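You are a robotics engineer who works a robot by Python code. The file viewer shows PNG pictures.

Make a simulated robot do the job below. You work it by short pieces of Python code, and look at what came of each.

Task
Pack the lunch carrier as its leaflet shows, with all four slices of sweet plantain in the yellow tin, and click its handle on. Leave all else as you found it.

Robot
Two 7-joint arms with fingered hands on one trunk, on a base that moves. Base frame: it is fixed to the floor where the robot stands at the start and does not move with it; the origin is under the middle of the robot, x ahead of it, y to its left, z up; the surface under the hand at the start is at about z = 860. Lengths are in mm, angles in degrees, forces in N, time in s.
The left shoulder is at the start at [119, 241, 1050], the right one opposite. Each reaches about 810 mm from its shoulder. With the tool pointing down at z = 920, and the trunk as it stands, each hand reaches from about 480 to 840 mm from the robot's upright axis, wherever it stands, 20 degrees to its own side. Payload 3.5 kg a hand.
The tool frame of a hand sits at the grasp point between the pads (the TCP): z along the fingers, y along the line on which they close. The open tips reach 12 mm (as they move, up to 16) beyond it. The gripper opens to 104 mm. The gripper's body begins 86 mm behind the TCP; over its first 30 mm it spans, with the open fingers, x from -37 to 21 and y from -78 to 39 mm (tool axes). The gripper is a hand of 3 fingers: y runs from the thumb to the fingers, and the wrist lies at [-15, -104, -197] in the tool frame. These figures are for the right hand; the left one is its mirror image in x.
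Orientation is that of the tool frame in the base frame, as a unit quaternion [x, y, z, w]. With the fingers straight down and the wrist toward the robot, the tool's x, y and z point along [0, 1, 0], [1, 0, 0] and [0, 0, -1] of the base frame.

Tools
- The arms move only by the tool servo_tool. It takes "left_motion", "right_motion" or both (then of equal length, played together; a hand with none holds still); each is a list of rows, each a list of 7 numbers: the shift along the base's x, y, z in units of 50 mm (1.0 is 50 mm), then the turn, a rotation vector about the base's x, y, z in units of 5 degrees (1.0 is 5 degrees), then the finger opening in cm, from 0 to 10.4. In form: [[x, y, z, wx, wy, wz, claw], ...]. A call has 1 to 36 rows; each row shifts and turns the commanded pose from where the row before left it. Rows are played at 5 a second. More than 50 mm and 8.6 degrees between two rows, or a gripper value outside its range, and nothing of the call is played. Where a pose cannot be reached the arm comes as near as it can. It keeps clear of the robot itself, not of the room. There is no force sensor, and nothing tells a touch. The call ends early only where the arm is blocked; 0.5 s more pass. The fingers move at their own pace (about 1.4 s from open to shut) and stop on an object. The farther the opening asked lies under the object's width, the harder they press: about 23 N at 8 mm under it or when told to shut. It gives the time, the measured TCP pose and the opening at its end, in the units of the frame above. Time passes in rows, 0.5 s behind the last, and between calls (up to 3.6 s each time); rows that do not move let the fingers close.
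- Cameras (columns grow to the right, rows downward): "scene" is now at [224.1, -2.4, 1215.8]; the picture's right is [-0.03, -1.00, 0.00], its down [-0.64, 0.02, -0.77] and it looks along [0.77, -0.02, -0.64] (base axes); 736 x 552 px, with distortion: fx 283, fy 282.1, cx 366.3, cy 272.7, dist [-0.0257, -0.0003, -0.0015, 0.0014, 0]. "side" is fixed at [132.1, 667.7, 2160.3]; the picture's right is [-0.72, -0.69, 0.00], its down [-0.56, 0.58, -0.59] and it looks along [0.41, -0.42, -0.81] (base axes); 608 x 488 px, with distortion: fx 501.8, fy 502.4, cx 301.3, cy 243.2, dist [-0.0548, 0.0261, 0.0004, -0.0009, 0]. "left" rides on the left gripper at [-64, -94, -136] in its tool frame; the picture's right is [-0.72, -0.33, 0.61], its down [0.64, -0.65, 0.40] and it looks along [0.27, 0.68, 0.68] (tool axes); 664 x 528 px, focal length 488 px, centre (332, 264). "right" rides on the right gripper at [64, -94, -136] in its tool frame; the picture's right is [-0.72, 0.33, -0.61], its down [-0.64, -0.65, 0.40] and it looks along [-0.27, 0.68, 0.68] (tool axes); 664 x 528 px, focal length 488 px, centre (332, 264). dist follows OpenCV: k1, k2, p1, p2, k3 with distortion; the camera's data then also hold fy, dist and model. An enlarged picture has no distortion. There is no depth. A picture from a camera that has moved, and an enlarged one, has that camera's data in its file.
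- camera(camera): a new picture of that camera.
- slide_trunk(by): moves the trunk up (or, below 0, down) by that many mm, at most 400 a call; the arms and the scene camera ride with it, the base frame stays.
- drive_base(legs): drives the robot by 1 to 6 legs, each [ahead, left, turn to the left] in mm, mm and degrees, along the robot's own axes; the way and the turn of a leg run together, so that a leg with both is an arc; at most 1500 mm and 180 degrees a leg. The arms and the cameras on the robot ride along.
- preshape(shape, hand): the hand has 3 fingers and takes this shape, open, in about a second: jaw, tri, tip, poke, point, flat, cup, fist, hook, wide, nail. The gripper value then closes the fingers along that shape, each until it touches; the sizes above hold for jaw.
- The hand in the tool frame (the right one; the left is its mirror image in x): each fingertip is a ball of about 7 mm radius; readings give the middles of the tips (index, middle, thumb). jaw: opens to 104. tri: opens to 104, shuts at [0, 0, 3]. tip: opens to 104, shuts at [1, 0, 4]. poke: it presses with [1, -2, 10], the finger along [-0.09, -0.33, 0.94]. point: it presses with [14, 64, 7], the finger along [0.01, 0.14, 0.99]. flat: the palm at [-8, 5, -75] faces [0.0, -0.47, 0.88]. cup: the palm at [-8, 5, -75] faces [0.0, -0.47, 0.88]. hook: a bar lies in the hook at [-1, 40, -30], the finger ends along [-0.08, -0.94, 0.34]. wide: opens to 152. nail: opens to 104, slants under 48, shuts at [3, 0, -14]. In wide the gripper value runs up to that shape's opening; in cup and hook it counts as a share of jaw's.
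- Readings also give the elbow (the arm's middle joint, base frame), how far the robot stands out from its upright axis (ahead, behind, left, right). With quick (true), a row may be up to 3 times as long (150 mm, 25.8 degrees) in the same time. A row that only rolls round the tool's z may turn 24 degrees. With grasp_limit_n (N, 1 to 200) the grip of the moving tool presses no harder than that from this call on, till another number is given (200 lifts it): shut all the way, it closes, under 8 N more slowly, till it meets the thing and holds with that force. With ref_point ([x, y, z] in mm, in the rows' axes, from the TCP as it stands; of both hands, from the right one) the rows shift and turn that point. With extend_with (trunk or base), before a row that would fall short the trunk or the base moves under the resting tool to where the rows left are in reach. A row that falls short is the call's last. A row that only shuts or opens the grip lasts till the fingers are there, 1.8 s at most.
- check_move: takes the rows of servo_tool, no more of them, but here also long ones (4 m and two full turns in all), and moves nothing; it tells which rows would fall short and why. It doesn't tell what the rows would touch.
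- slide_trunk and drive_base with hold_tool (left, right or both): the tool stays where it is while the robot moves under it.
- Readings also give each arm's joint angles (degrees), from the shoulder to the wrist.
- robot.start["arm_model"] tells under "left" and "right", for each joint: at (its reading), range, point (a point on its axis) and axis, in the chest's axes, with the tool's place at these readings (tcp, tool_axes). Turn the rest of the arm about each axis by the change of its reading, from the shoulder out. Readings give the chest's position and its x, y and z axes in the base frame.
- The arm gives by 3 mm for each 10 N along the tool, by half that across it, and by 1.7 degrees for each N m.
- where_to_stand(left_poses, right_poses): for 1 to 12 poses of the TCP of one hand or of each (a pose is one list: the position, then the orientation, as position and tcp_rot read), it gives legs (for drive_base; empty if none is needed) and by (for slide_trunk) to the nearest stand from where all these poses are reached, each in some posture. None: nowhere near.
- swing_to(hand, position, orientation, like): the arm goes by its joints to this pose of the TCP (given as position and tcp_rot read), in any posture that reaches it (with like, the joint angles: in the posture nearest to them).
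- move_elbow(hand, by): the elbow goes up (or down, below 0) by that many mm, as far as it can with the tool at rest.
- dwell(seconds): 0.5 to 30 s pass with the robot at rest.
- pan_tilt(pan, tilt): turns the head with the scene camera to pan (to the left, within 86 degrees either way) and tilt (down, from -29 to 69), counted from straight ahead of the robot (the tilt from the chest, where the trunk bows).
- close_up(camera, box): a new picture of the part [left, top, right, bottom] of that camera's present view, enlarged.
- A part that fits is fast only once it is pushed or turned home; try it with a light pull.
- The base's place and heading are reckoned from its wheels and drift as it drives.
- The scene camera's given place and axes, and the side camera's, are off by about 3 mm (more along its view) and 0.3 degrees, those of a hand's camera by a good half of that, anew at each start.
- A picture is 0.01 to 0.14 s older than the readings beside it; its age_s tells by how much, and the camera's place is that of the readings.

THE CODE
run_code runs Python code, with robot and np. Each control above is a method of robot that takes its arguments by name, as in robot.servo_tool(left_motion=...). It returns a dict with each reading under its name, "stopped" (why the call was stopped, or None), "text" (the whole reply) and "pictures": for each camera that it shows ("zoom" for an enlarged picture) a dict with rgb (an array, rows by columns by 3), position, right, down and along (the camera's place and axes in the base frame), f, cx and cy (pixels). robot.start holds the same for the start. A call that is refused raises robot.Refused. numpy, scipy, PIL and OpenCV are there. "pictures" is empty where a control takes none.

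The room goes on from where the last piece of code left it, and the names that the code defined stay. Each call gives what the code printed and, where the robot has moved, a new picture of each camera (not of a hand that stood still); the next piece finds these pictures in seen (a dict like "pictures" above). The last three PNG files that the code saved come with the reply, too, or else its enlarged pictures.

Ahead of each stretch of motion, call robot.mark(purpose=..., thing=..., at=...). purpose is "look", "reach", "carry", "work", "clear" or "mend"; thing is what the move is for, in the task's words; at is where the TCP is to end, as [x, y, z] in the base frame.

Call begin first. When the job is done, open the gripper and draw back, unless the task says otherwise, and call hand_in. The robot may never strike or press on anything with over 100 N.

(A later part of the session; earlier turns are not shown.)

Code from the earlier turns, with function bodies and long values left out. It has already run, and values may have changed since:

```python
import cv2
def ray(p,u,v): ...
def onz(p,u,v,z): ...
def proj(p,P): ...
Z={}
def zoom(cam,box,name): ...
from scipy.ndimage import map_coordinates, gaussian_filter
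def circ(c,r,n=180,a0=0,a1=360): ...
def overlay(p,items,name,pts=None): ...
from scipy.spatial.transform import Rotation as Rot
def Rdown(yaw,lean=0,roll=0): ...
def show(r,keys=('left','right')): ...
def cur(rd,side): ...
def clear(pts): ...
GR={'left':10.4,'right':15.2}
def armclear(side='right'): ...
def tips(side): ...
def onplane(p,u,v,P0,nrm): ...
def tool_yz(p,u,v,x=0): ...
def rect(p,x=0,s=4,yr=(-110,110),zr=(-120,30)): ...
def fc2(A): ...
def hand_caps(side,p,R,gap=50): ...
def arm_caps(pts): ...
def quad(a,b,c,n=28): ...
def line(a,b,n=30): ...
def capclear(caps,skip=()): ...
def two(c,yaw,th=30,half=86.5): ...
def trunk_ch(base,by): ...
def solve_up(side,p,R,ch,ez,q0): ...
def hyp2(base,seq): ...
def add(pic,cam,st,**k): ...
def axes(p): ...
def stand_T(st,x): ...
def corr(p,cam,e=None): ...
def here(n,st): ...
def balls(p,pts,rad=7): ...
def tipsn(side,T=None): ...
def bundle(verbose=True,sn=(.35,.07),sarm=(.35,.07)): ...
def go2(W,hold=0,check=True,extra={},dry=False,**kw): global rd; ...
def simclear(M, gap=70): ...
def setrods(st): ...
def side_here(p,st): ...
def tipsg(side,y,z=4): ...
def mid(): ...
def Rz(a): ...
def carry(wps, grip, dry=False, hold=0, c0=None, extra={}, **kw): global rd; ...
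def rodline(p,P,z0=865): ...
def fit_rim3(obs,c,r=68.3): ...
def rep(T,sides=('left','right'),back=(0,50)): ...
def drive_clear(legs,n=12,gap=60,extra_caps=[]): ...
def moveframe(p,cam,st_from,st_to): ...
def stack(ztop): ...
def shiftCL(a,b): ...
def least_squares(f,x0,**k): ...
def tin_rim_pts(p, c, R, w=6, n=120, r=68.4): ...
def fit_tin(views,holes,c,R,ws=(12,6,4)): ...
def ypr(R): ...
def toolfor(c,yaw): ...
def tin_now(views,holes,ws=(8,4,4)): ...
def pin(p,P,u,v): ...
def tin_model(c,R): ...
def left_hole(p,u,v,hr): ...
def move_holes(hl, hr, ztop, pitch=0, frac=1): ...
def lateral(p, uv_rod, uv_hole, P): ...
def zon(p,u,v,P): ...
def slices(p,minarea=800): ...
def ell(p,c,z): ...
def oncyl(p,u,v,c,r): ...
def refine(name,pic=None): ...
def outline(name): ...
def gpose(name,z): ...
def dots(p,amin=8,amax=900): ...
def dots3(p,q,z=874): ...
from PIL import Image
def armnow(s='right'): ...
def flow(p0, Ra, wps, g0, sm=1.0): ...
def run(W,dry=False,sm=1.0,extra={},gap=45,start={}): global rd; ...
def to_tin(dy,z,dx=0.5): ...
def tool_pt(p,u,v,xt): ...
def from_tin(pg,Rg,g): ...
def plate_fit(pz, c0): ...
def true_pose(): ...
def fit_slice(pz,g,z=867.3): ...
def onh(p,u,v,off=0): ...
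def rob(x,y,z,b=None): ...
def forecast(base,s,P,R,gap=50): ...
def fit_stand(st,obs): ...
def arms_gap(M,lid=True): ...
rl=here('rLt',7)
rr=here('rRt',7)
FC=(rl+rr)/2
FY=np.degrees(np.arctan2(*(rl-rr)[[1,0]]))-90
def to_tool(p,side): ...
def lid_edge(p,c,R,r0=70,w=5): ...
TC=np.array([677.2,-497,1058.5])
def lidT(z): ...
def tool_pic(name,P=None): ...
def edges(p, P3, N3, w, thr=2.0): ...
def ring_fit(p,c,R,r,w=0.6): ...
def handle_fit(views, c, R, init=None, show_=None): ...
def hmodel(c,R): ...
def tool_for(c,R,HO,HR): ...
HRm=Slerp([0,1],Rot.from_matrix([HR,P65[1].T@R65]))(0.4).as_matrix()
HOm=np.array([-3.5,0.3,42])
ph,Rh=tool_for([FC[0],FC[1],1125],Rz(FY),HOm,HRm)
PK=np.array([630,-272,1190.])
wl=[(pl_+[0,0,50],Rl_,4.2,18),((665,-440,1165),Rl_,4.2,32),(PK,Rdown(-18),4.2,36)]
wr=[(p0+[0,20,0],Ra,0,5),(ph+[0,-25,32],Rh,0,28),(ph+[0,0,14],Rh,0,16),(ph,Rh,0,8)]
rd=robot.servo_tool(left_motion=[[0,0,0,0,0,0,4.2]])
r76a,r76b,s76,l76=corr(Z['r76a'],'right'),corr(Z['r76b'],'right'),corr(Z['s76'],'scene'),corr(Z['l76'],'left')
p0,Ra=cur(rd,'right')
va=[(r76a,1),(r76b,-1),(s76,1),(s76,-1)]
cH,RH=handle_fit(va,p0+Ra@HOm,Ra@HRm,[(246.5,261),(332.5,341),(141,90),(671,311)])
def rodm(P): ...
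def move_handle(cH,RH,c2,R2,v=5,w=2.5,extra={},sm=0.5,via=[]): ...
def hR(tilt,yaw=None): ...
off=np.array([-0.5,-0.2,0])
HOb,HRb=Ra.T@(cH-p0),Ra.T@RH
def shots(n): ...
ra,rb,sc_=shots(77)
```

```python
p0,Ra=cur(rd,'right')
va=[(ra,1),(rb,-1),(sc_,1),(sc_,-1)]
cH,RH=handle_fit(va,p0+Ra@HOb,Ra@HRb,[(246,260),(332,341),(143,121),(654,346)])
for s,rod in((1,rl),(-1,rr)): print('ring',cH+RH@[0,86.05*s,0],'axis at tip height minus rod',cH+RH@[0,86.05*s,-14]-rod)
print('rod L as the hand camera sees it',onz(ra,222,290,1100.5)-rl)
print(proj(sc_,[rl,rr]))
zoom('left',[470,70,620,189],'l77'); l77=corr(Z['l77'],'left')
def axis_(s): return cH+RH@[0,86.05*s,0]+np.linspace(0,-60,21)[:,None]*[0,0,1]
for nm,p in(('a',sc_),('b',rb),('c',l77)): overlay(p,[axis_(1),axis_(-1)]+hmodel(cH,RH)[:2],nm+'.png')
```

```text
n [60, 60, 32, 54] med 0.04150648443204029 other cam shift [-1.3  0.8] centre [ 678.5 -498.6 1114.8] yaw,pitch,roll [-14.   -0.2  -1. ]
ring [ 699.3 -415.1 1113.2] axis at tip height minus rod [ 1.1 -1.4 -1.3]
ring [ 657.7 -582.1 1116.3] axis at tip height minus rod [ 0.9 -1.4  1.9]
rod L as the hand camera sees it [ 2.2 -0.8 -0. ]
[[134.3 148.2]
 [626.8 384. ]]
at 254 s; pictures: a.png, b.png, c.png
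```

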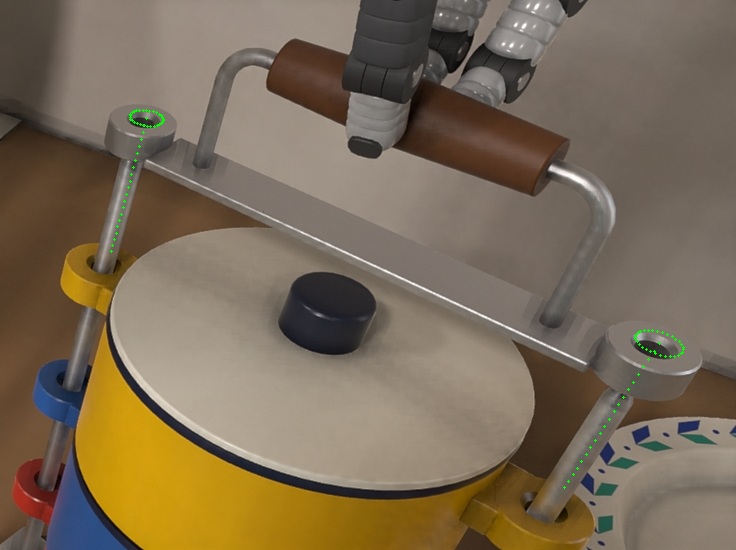

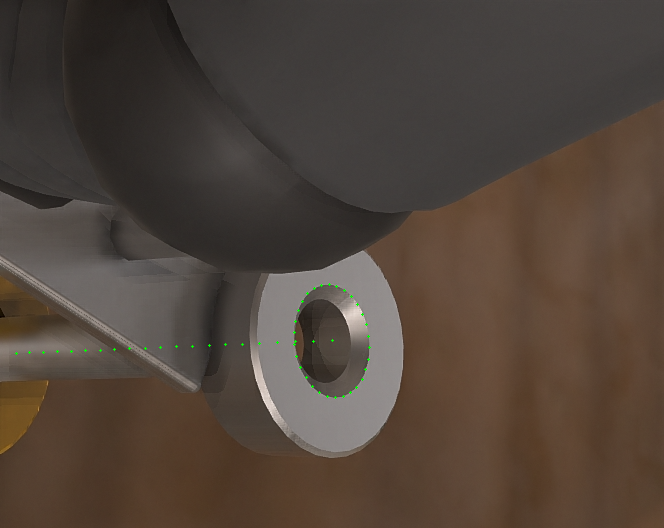

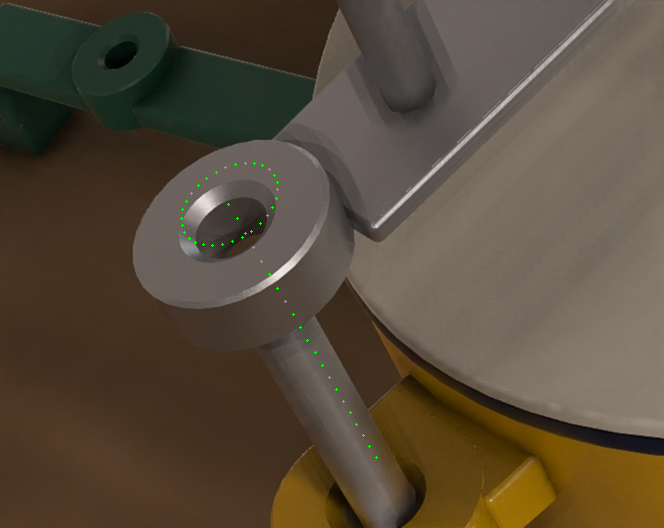

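```python
robot.mark(purpose='work',thing='handle: slide onto the rods and click home',at=[679,-495,1131])
c1=cH+[0.5,0.4,0]
move_handle(cH,RH,c1+[0,0,-13],hR(0),v=3.5,via=[(c1+[0,0,-6],hR(-0.8))])
ra,rb,sc_=shots(78)
```

```text
t 255.1 stopped None
right [ 679.  -494.8 1143.9] [0.802, 0.596, -0.023, -0.022] 16.4 q [125.3, 4.5, -99.1, 73.9, 84.8, -95.1, 93.7] elb [512.8, -749.7, 1323.3]
base [134.2, -584.9, 11.5] chest [179.1, -577.0, 1193.8] [0.9702, 0.2001, -0.1367] trunk [-288.0, 466.0]
right rows 5 target [ 679.5 -495.7 1143.1] tips [[6.2, 11.0, 2.7], [-10.4, 14.7, 3.9], [0.0, -18.1, 2.2]]
at 255 s; pictures: scene, right, side, r78a.png, r78b.png, s78.png
```

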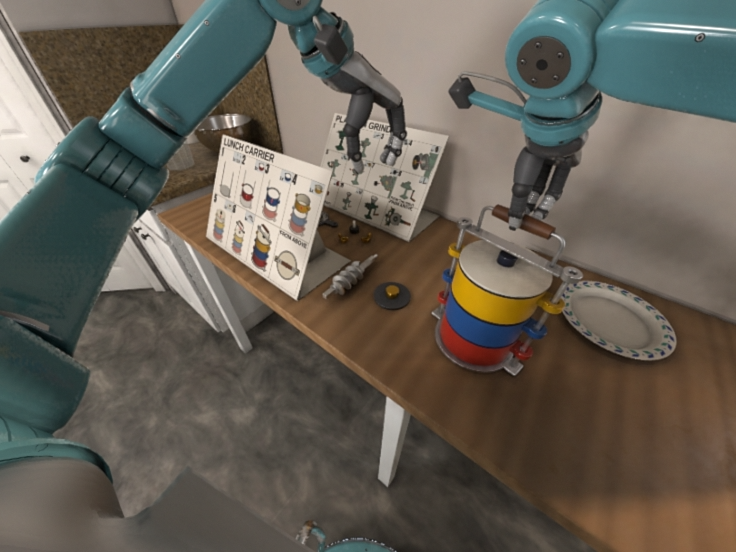

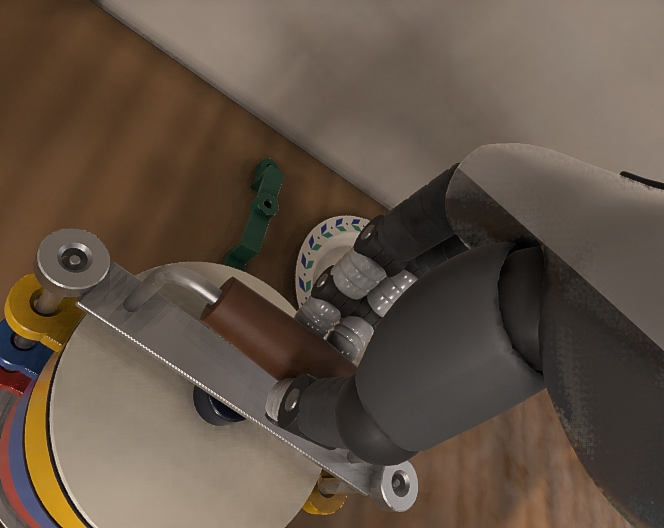

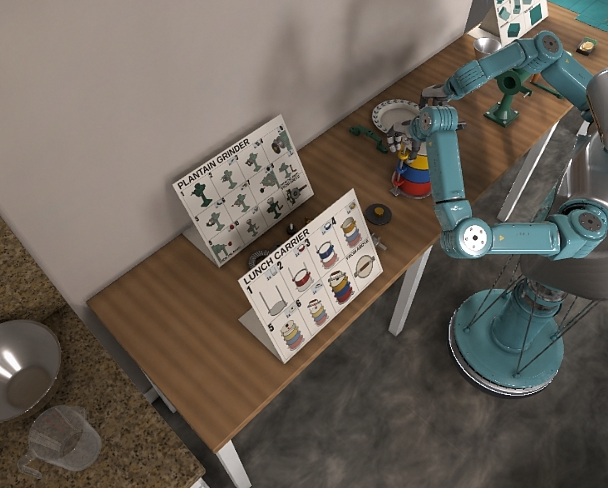

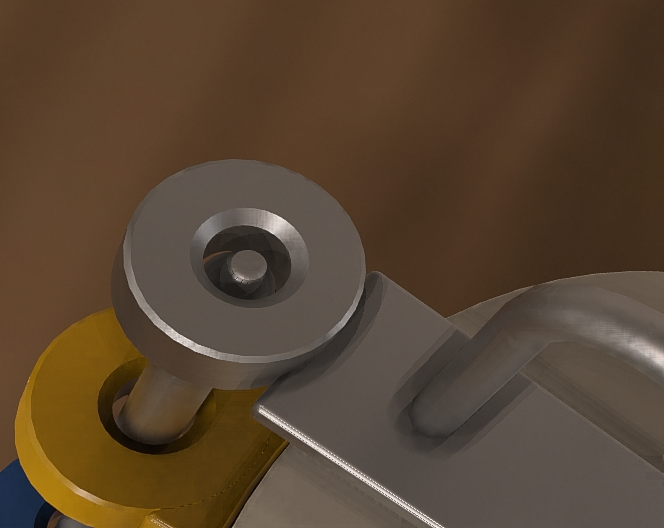

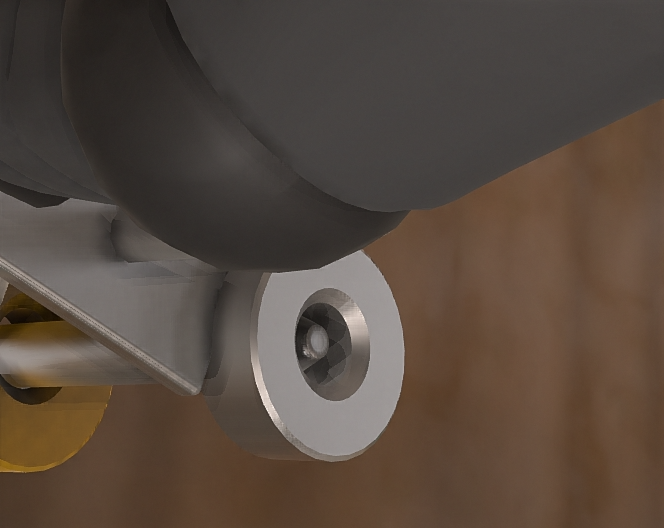

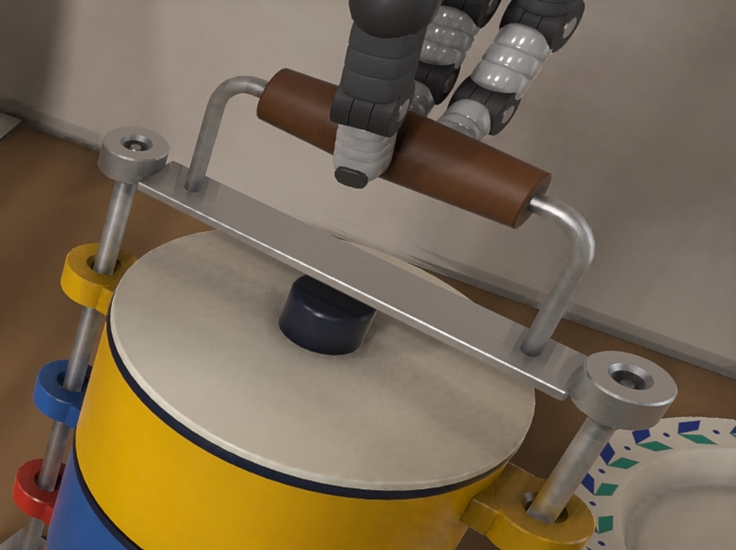

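```python
rd=robot.servo_tool(right_motion=[[0,0,-0.06,0,0,0,0],[0,0,-0.07,0,0,0,0],[0,0,-0.06,0,0,0,0],[0,0,-0.05,0,0,0,0],[0,0,-0.04,0,0,0,0]]); show(rd,('right',)); print(rd['right_fingertips'])
ra,rb,sc_=shots(79)
```

```text
t 256.4 stopped None
right [ 679.4 -495.9 1134.7] [0.803, 0.596, -0.02, -0.022] 17.2 q [125.0, 4.9, -100.5, 75.2, 84.7, -93.6, 95.0] elb [513.3, -752.4, 1324.3]
base [134.2, -584.9, 11.5] chest [177.5, -576.0, 1194.8] [0.9703, 0.2001, -0.1361] trunk [-288.0, 466.0]
[[6.2, 11.0, 2.7], [-10.2, 14.0, 3.7], [0.0, -18.1, 2.2]]
at 256 s; pictures: scene, right, side, r79a.png, r79b.png, s79.png
```

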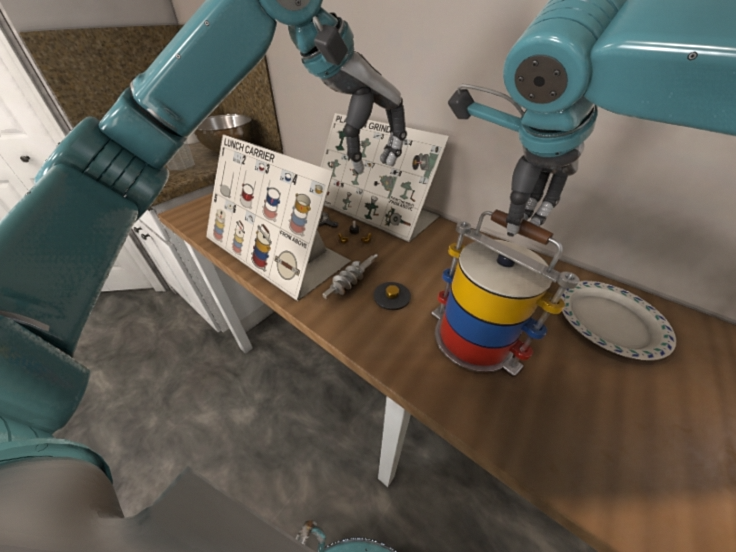

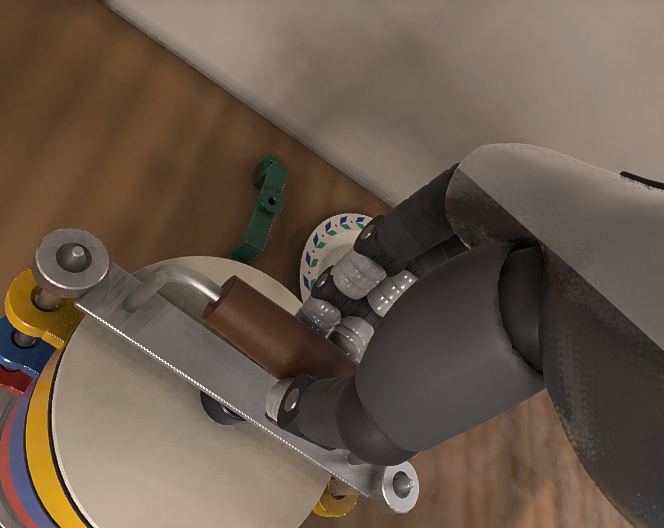

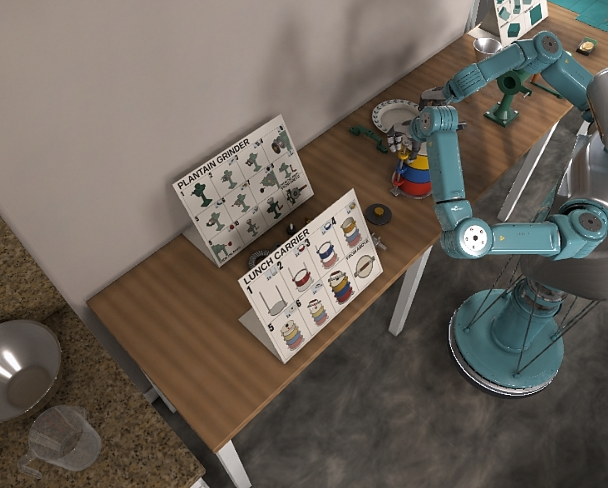

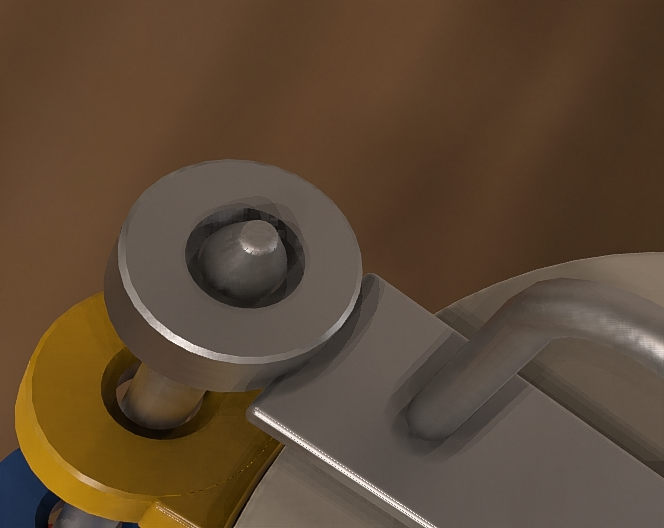

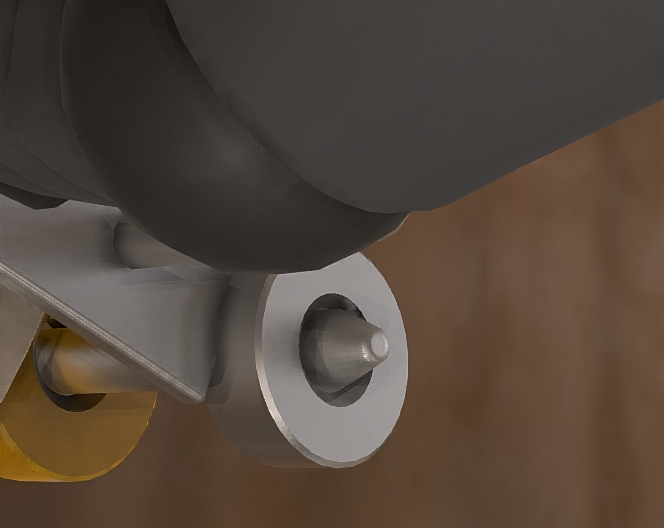

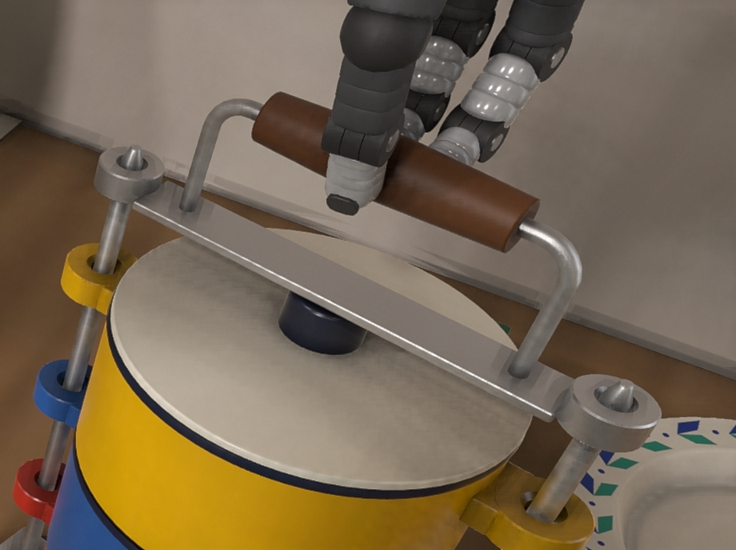

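```python
def ring_z(sc_,uvs):
    out=[]
    for rod,uv in zip((rl,rr),uvs):
        c=onz(sc_,*uv,1093); o,d=ray(sc_,*uv); t=((rod-o)[:2]@d[:2])/(d[:2]@d[:2]); X=o+d*t
        X=ring_fit(sc_,X,np.eye(3),11.6,0.9)[0]; o,d=ray(sc_,*proj(sc_,X)[0]); t=((rod-o)[:2]@d[:2])/(d[:2]@d[:2]); out.append(o+d*t-[rod[0],rod[1],0])
    return out
print(proj(sc_,[rl,rr]))
print(ring_z(sc_,[(131,163),(613,399)]))
for uv in [(327,293)]: print(onz(sc_,*uv,1079))
s76=corr(Z['s76'],'scene'); o,d=ray(s76,333,293); t=((FC-o)[:2]@d[:2])/(d[:2]@d[:2]); print('knob top',o+d*t)
zoom('left',[470,20,664,174],'l79'); zoom('scene',[480,230,540,275],'k79')
```

```text
[[134.5 148.2]
 [626.4 383.5]]
[array([   0. ,   -0.2, 1094. ]), array([   0. ,    0.3, 1094.3])]
[ 682.5 -494.8 1079. ]
knob top [ 677.5 -496.9 1083.3]
at 256 s; pictures: l79.png, k79.png
```

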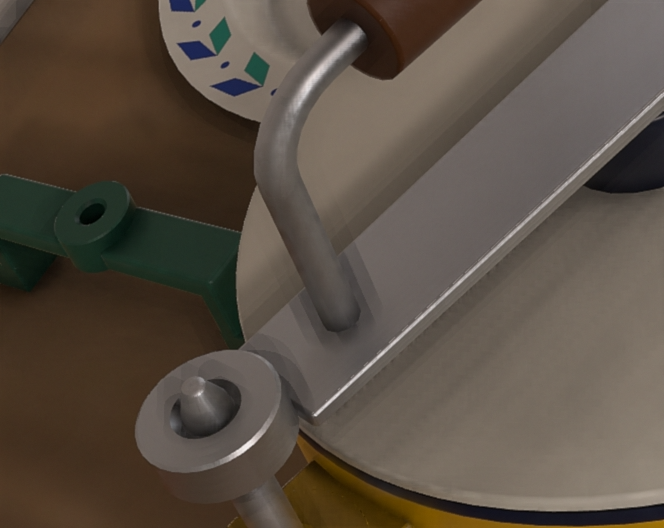

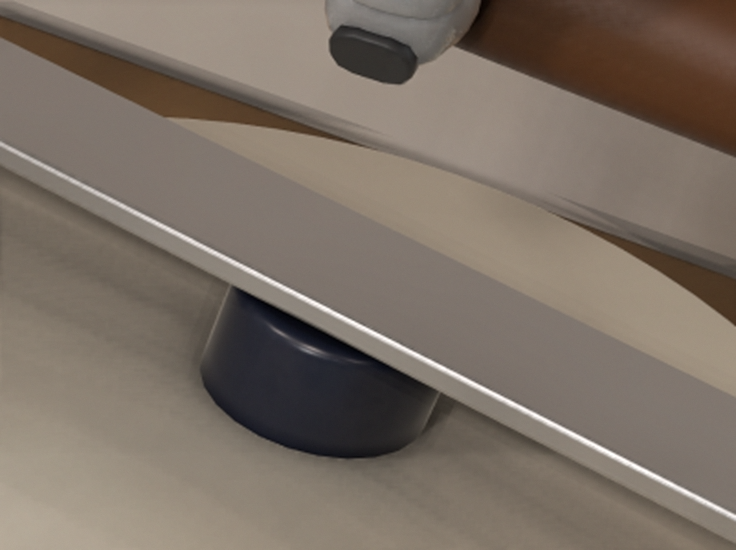

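```python
k79=corr(Z['k79'],'scene')
def crop(p,items,name,box,k=4):
    im=cv2.resize(p['rgb'][box[1]:box[3],box[0]:box[2]],None,fx=k,fy=k,interpolation=cv2.INTER_CUBIC); im=np.clip(im*1.5,0,255).astype(np.uint8)
    for P,col in items:
        for u,v in proj(p,P): cv2.circle(im,(int(round((u-box[0]+.5)*k-.5)),int(round((v-box[1]+.5)*k-.5))),1,col,-1)
    Image.fromarray(im).save(name)
crop(s76,[(circ([TC[0],TC[1],1080],12.5,60),(0,255,0)),(circ([TC[0],TC[1],1083],12.5,60),(255,0,0)),(circ([TC[0],TC[1],1066],13.5,60),(0,255,255))],'a.png',[250,250,410,370])
Rb_=Rz(FY); ed=lambda z:np.stack([np.full(60,-10.5),np.linspace(-40,40,60),np.full(60,0.)],1)@Rb_.T+[FC[0],FC[1],z]
overlay(k79,[ed(1086),ed(1083),circ([TC[0],TC[1],1080],12.5,60),circ([TC[0],TC[1],1066],13.5,60)],'b.png')
crop(corr(Z['s61'],'scene'),[(circ(here('knob',6),12.5,60),(0,255,0)),(circ(here('knob',6)-[0,0,14],13.5,60),(0,255,255))],'c.png',[340,40,500,160])
```

```text
at 256 s; pictures: a.png, b.png, c.png
```

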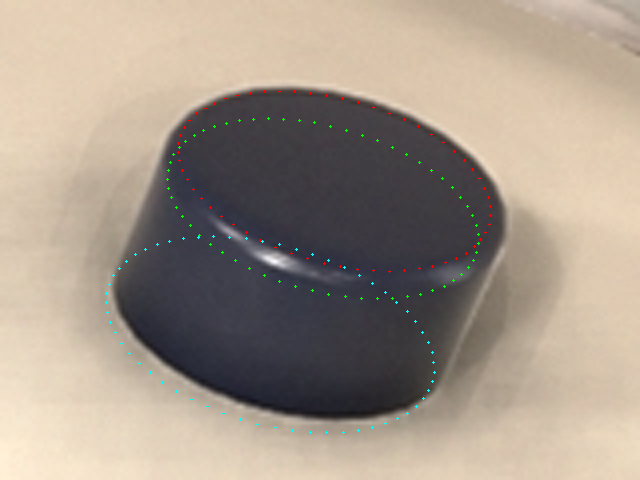

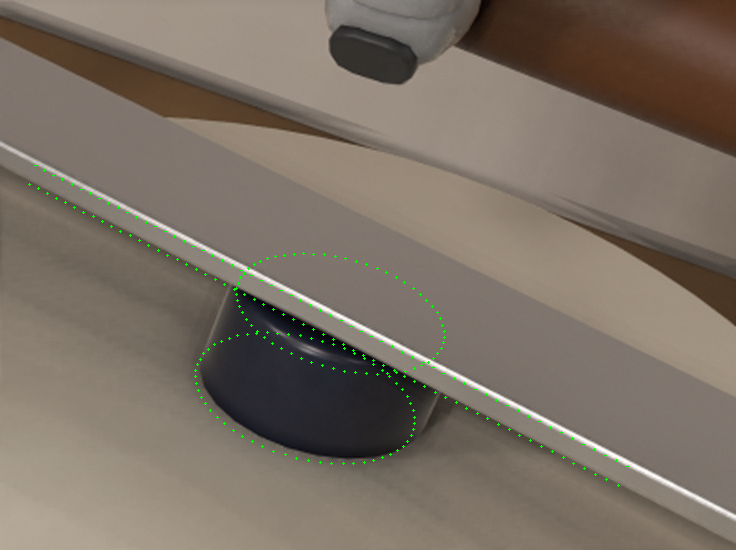

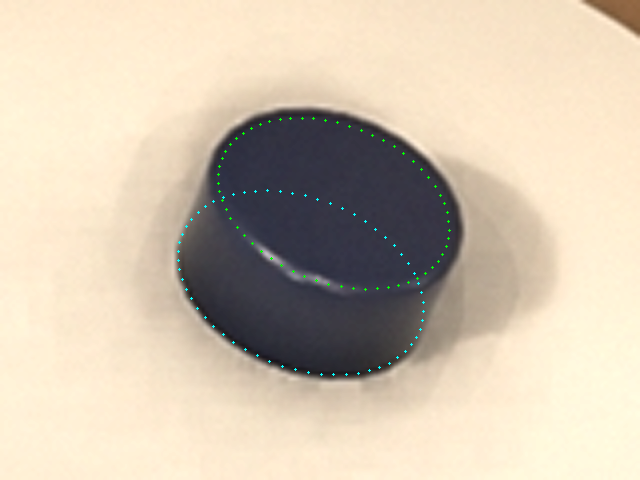

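```python
rd=robot.servo_tool(right_motion=[[0,0,-0.04,0,0,0,0],[0,0,-0.04,0,0,0,0],[0,0,-0.03,0,0,0,0]],grasp_limit_n=21); show(rd,('right',)); print(rd['right_fingertips'])
ra,rb,sc_=shots(80)
print(proj(sc_,[rl,rr])); print(ring_z(sc_,[(131,165),(613,401)]))
```

```text
t 257.1 stopped None
right [ 681.8 -495.7 1133.9] [0.802, 0.597, -0.019, -0.022] 16.8 q [124.8, 4.9, -100.6, 75.1, 84.5, -93.4, 94.9] elb [509.1, -751.4, 1323.5]
base [134.2, -584.9, 11.5] chest [176.4, -577.5, 1194.1] [0.9704, 0.2001, -0.1355] trunk [-288.0, 466.0]
[[4.4, 11.4, 3.0], [-11.2, 12.5, 3.3], [0.0, -18.1, 2.2]]
[[134.5 148.2]
 [625.5 382.9]]
[array([   0.1,   -0.5, 1094.1]), array([   0. ,    0. , 1093.5])]
at 257 s; pictures: scene, side, r80a.png, r80b.png, s80.png
```

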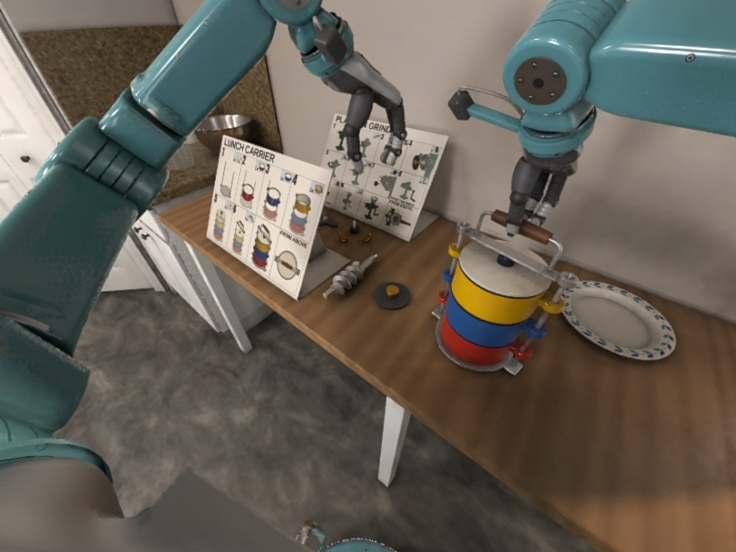

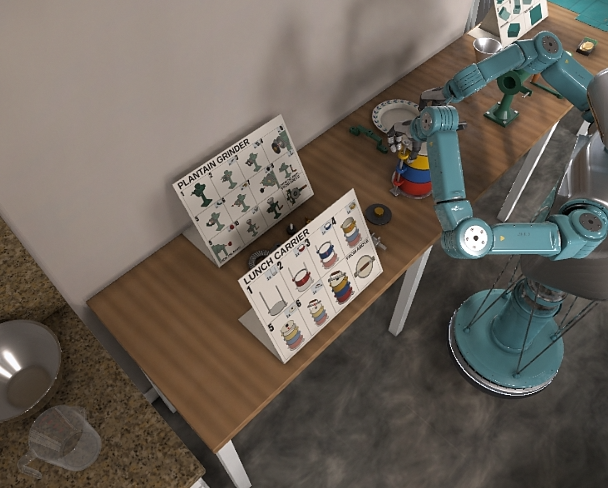

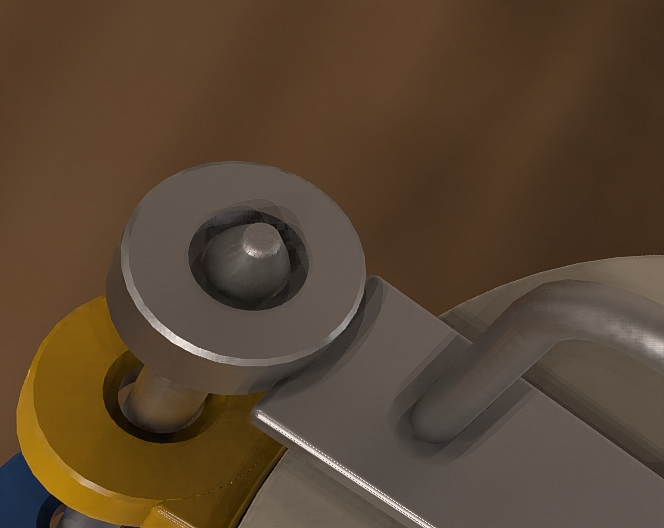

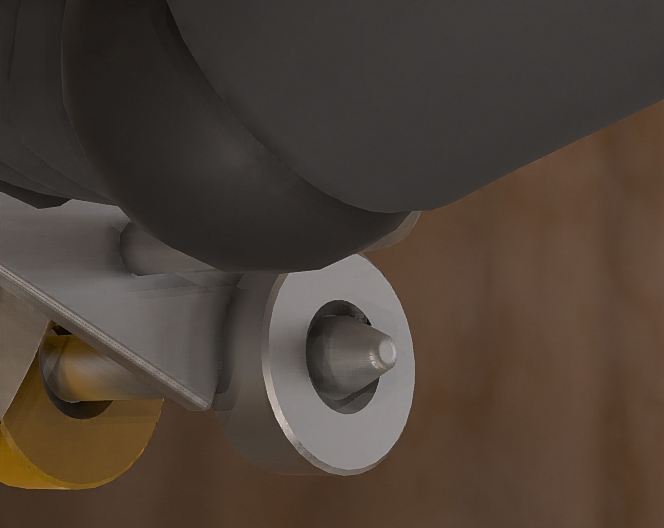

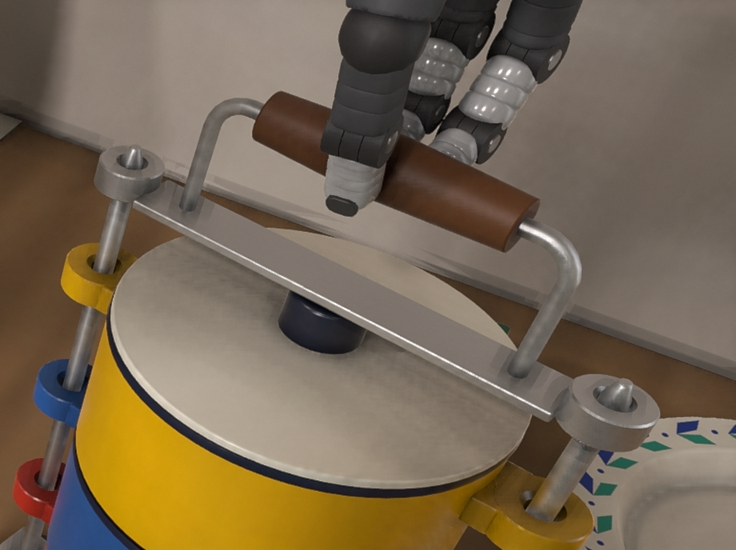

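```python
robot.mark(purpose='work',thing='handle: light pull to see that it has clicked',at=[679,-495,1138])
rd=robot.servo_tool(right_motion=[[0,0,0.09,0,0,0,0],[0,0,0.11,0,0,0,0],[0,0,0.06,0,0,0,0],[0,0,0.03,0,0,0,0]]); show(rd,('right',)); print(rd['right_fingertips'])
ra,rb,sc_=shots(81)
print(proj(sc_,[rl,rr])); print(ring_z(sc_,[(131,163),(613,399)]))
```

```text
t 258.1 stopped None
right [ 679.5 -495.6 1135.9] [0.801, 0.597, -0.024, -0.022] 15.5 q [125.0, 4.6, -100.2, 74.6, 85.0, -94.1, 94.4] elb [510.8, -748.9, 1325.4]
base [134.2, -584.9, 11.4] chest [179.7, -576.4, 1194.6] [0.9701, 0.2, -0.1373] trunk [-288.0, 466.0]
[[5.0, 11.6, 3.0], [-11.3, 14.1, 4.5], [0.0, -18.1, 2.2]]
[[134.1 147.6]
 [627.5 383.7]]
[array([   0.1,   -0.3, 1094.4]), array([   0. ,    0.2, 1093.6])]
at 258 s; pictures: scene, side, r81a.png, r81b.png, s81.png
```

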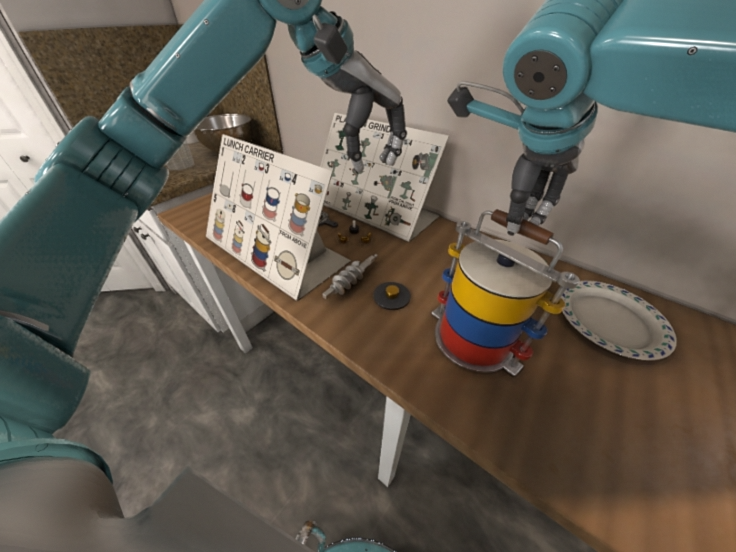

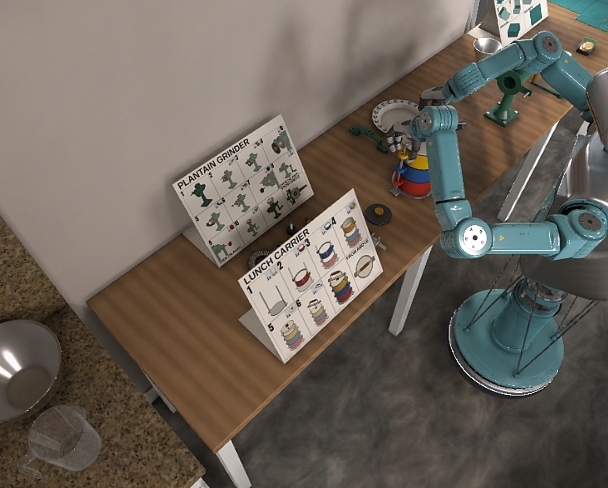

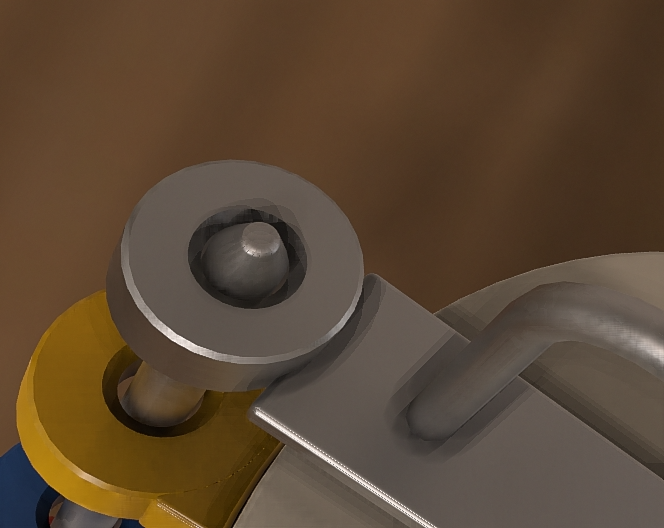

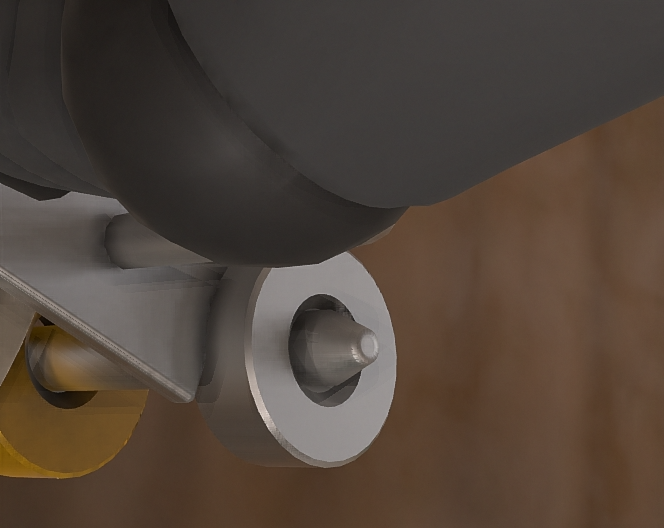

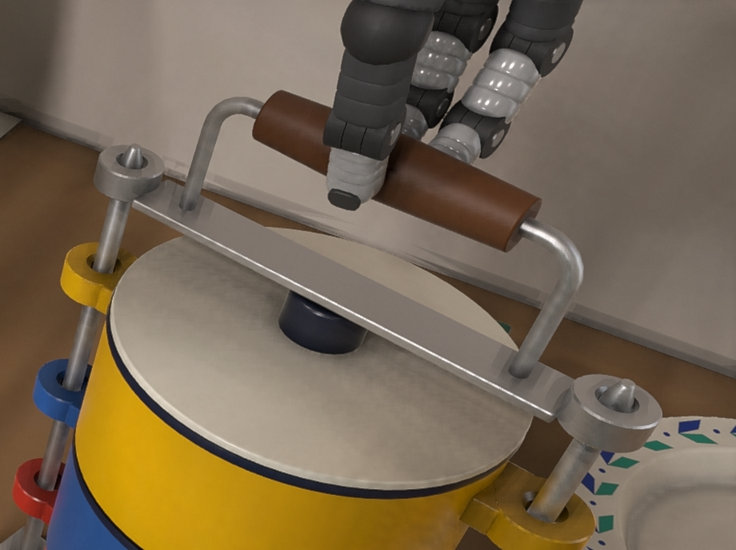

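```python
rd=robot.servo_tool(right_motion=[[0,0,0.03,0,0,0,0],[0,0,0.03,0,0,0,0]]); show(rd,('right',)); print(rd['right_fingertips'])
ra,rb,sc_=shots(82)
print(proj(sc_,[rl,rr])); print(ring_z(sc_,[(131,161),(614,396)]))
```

```text
t 258.6 stopped None
right [ 681.2 -495.7 1136.3] [0.801, 0.598, -0.025, -0.023] 15.0 q [125.1, 4.8, -100.1, 74.7, 85.0, -94.1, 94.3] elb [513.6, -747.2, 1323.0]
base [134.2, -584.9, 11.5] chest [180.0, -576.2, 1194.6] [0.9701, 0.2001, -0.1376] trunk [-288.0, 466.0]
[[5.0, 11.6, 3.0], [-11.3, 14.1, 4.5], [0.0, -18.1, 2.2]]
[[134.4 147.4]
 [628.3 383.8]]
[array([   0.1,   -0.2, 1094.3]), array([   0. ,    0.2, 1094.1])]
at 259 s; pictures: scene, side, r82a.png, r82b.png, s82.png
```

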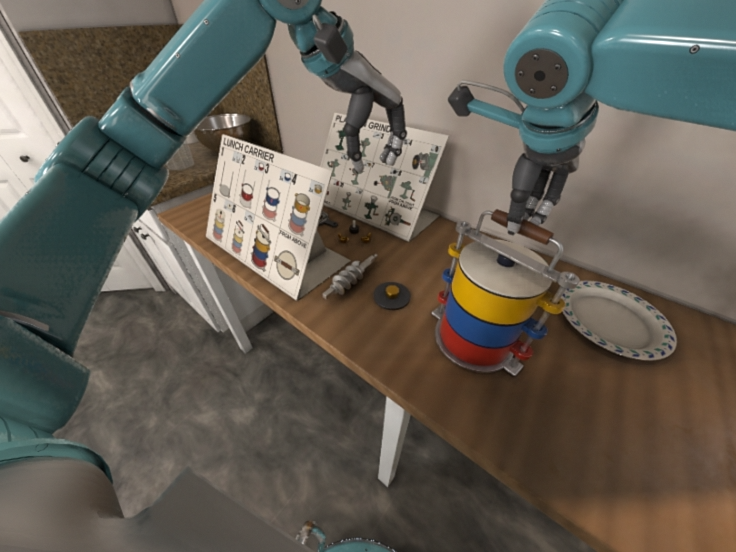

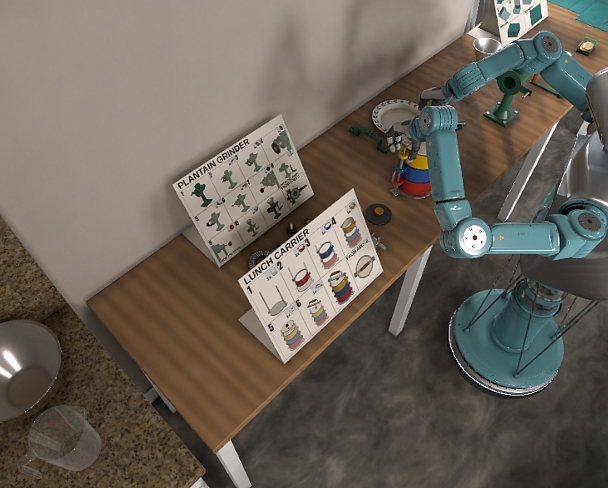

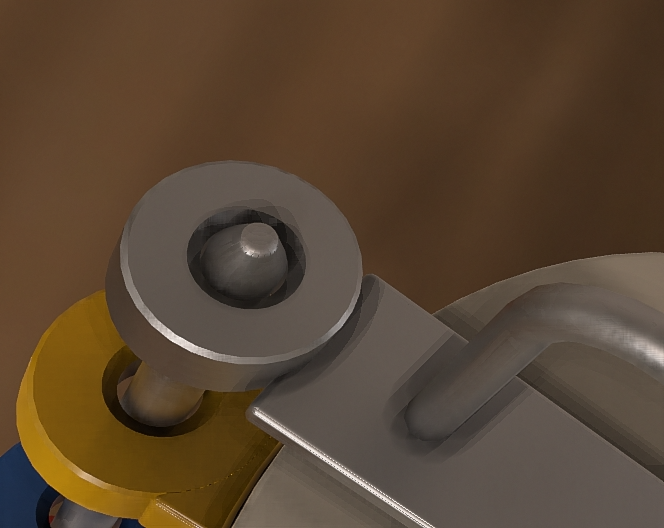

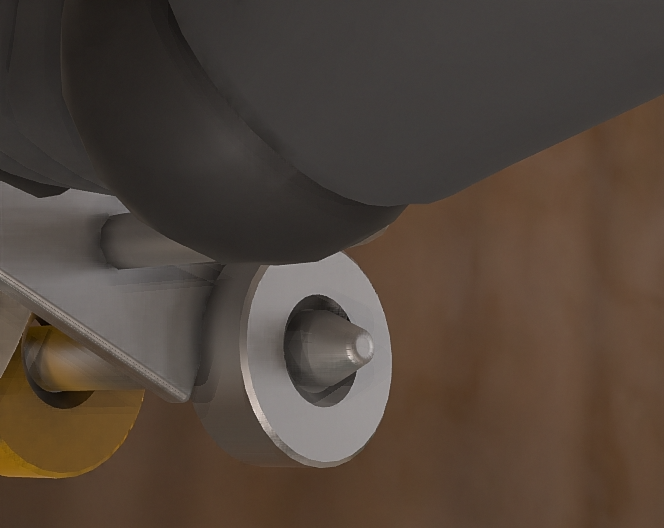

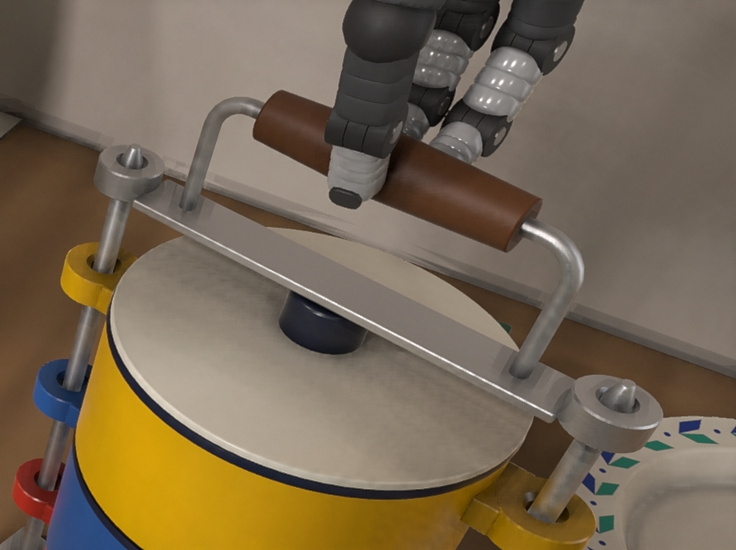

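```python
p0,Ra=cur(rd,'right')
END=np.array([625,-680,1225.])
robot.mark(purpose='clear',thing='handle of the lunch carrier',at=[float(a) for a in END])
rd=robot.servo_tool(right_motion=[[0,0,-0.06,0,0,0,0],[0,0,-0.05,0,0,0,0],[0,0,0,0,0,0,5.0]]); GR['right']=5.0; show(rd,('right',))
p0,Ra=cur(rd,'right')
wr=[(p0+[0,0,50],Ra,5.0,20),((660,-560,1215),Rdown(-8),5.0,32),(END,Rdown(5),5.0,34)]
run({'right':wr},dry=True)
if rd['right_grip_width']>42: run({'right':wr})
zoom('scene',[410,185,650,385],'s83'); zoom('side',[370,95,475,205],'d83'); zoom('scene',[200,130,340,305],'leaf2')
```

```text
t 261.2 stopped None
right [ 681.2 -495.3 1135.9] [0.802, 0.596, -0.024, -0.022] 49.3 q [124.9, 4.7, -100.0, 74.6, 84.7, -94.1, 94.5] elb [511.2, -750.3, 1325.3]
base [134.2, -584.9, 11.5] chest [179.2, -576.2, 1194.8] [0.9702, 0.2001, -0.1368] trunk [-288.0, 466.0]
11 rows every row is in reach
right {'rodL': 78, 'rodR': 76, 'leaf1': 296, 'leaf2': 391, 'grinder': 175, 'wall': 339, 'pins': 223, 'stack': 75, 'jug': 1124} q [137.  46. -91. 112.  90. -94.  71.] elbow [ 463. -964. 1337.]
[[681.0, -495.0, 1141.0], [681.0, -495.0, 1155.0], [681.0, -496.0, 1173.0], [677.0, -508.0, 1189.0], [669.0, -531.0, 1202.0], [661.0, -558.0, 1212.0], [652.0, -588.0, 1217.0], [643.0, -619.0, 1220.0], [634.0, -649.0, 1222.0], [627.0, -672.0, 1224.0], [625.0, -680.0, 1225.0]]
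t 263.8 stopped None
right [ 624.3 -680.3 1224.2] [0.677, 0.736, 0.003, -0.001] 49.3 q [137.5, 46.1, -91.4, 112.0, 90.2, -93.3, 71.5] elb [461.5, -965.7, 1334.3]
base [134.2, -584.8, 11.5] chest [179.3, -576.2, 1194.4] [0.9701, 0.2001, -0.1372] trunk [-288.0, 466.0]
right rows 11 target [ 625. -680. 1225.] tips [[5.2, 32.5, 4.5], [-10.8, 32.5, 4.4], [-0.4, -32.3, 2.2]]
at 264 s; pictures: scene, right, side, s83.png, d83.png, leaf2.png
```

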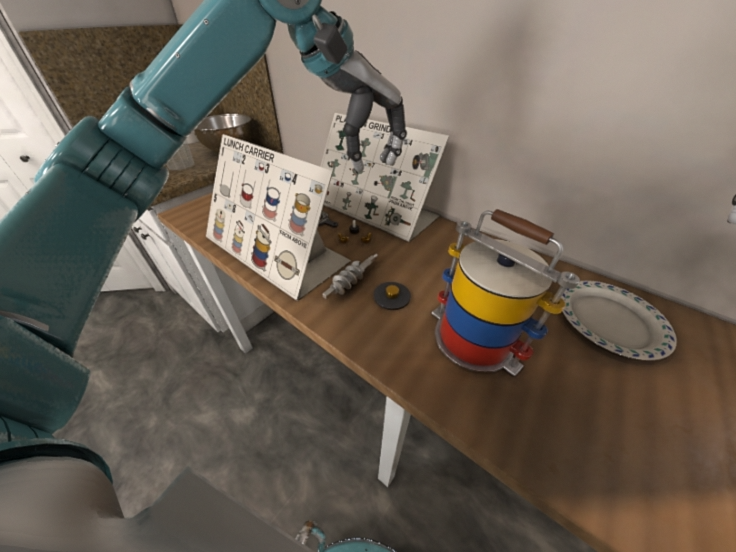

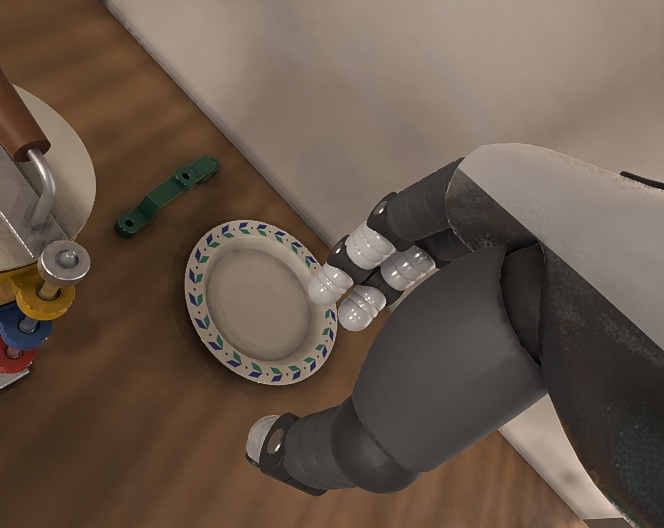

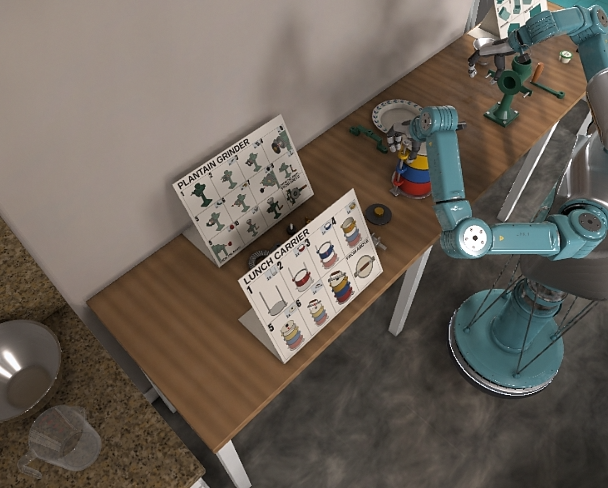

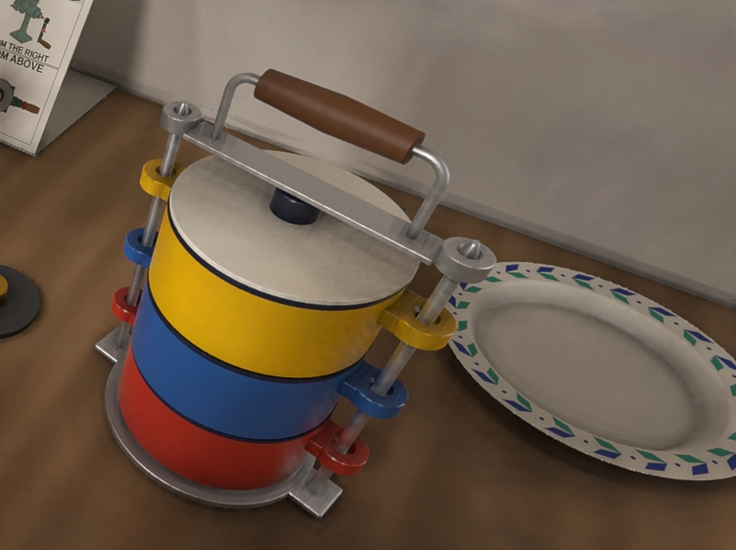

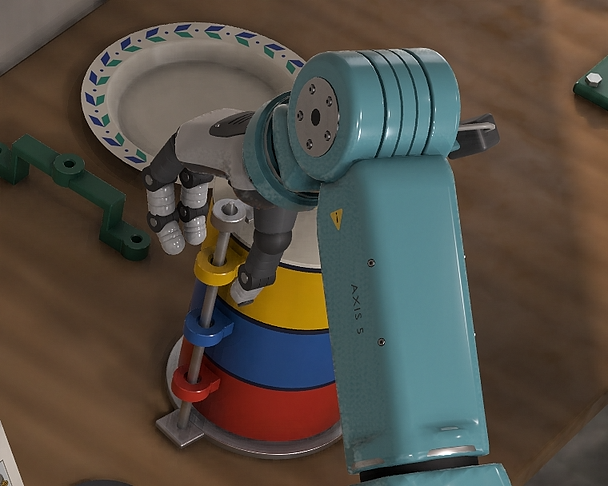

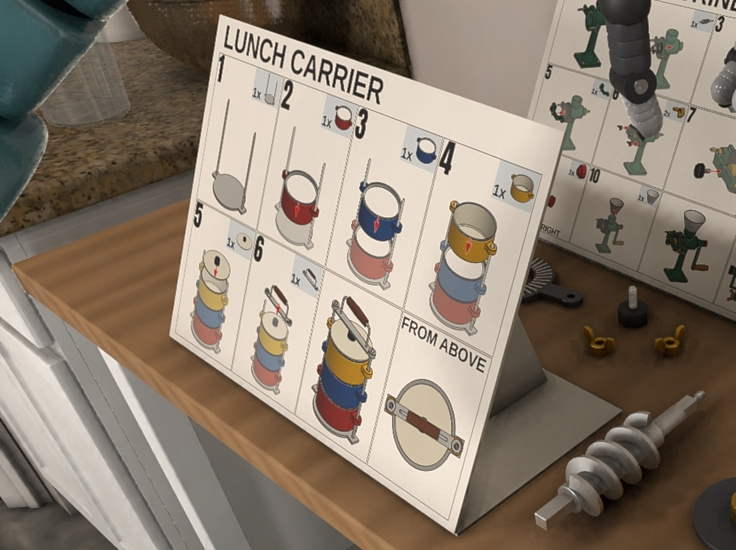

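```python
a=robot.start['pictures']['side']['rgb']; b=robot.camera(camera='side')['pictures']['side']['rgb']
Image.fromarray(np.concatenate([a,b],1)).save('cmp.png')
d=np.abs(gaussian_filter(a.astype(float),(1,1,0))-gaussian_filter(b.astype(float),(1,1,0))).max(2)
Image.fromarray(np.clip(d*4,0,255).astype(np.uint8)).save('diff.png')
```

```text
at 264 s; pictures: cmp.png, diff.png
```

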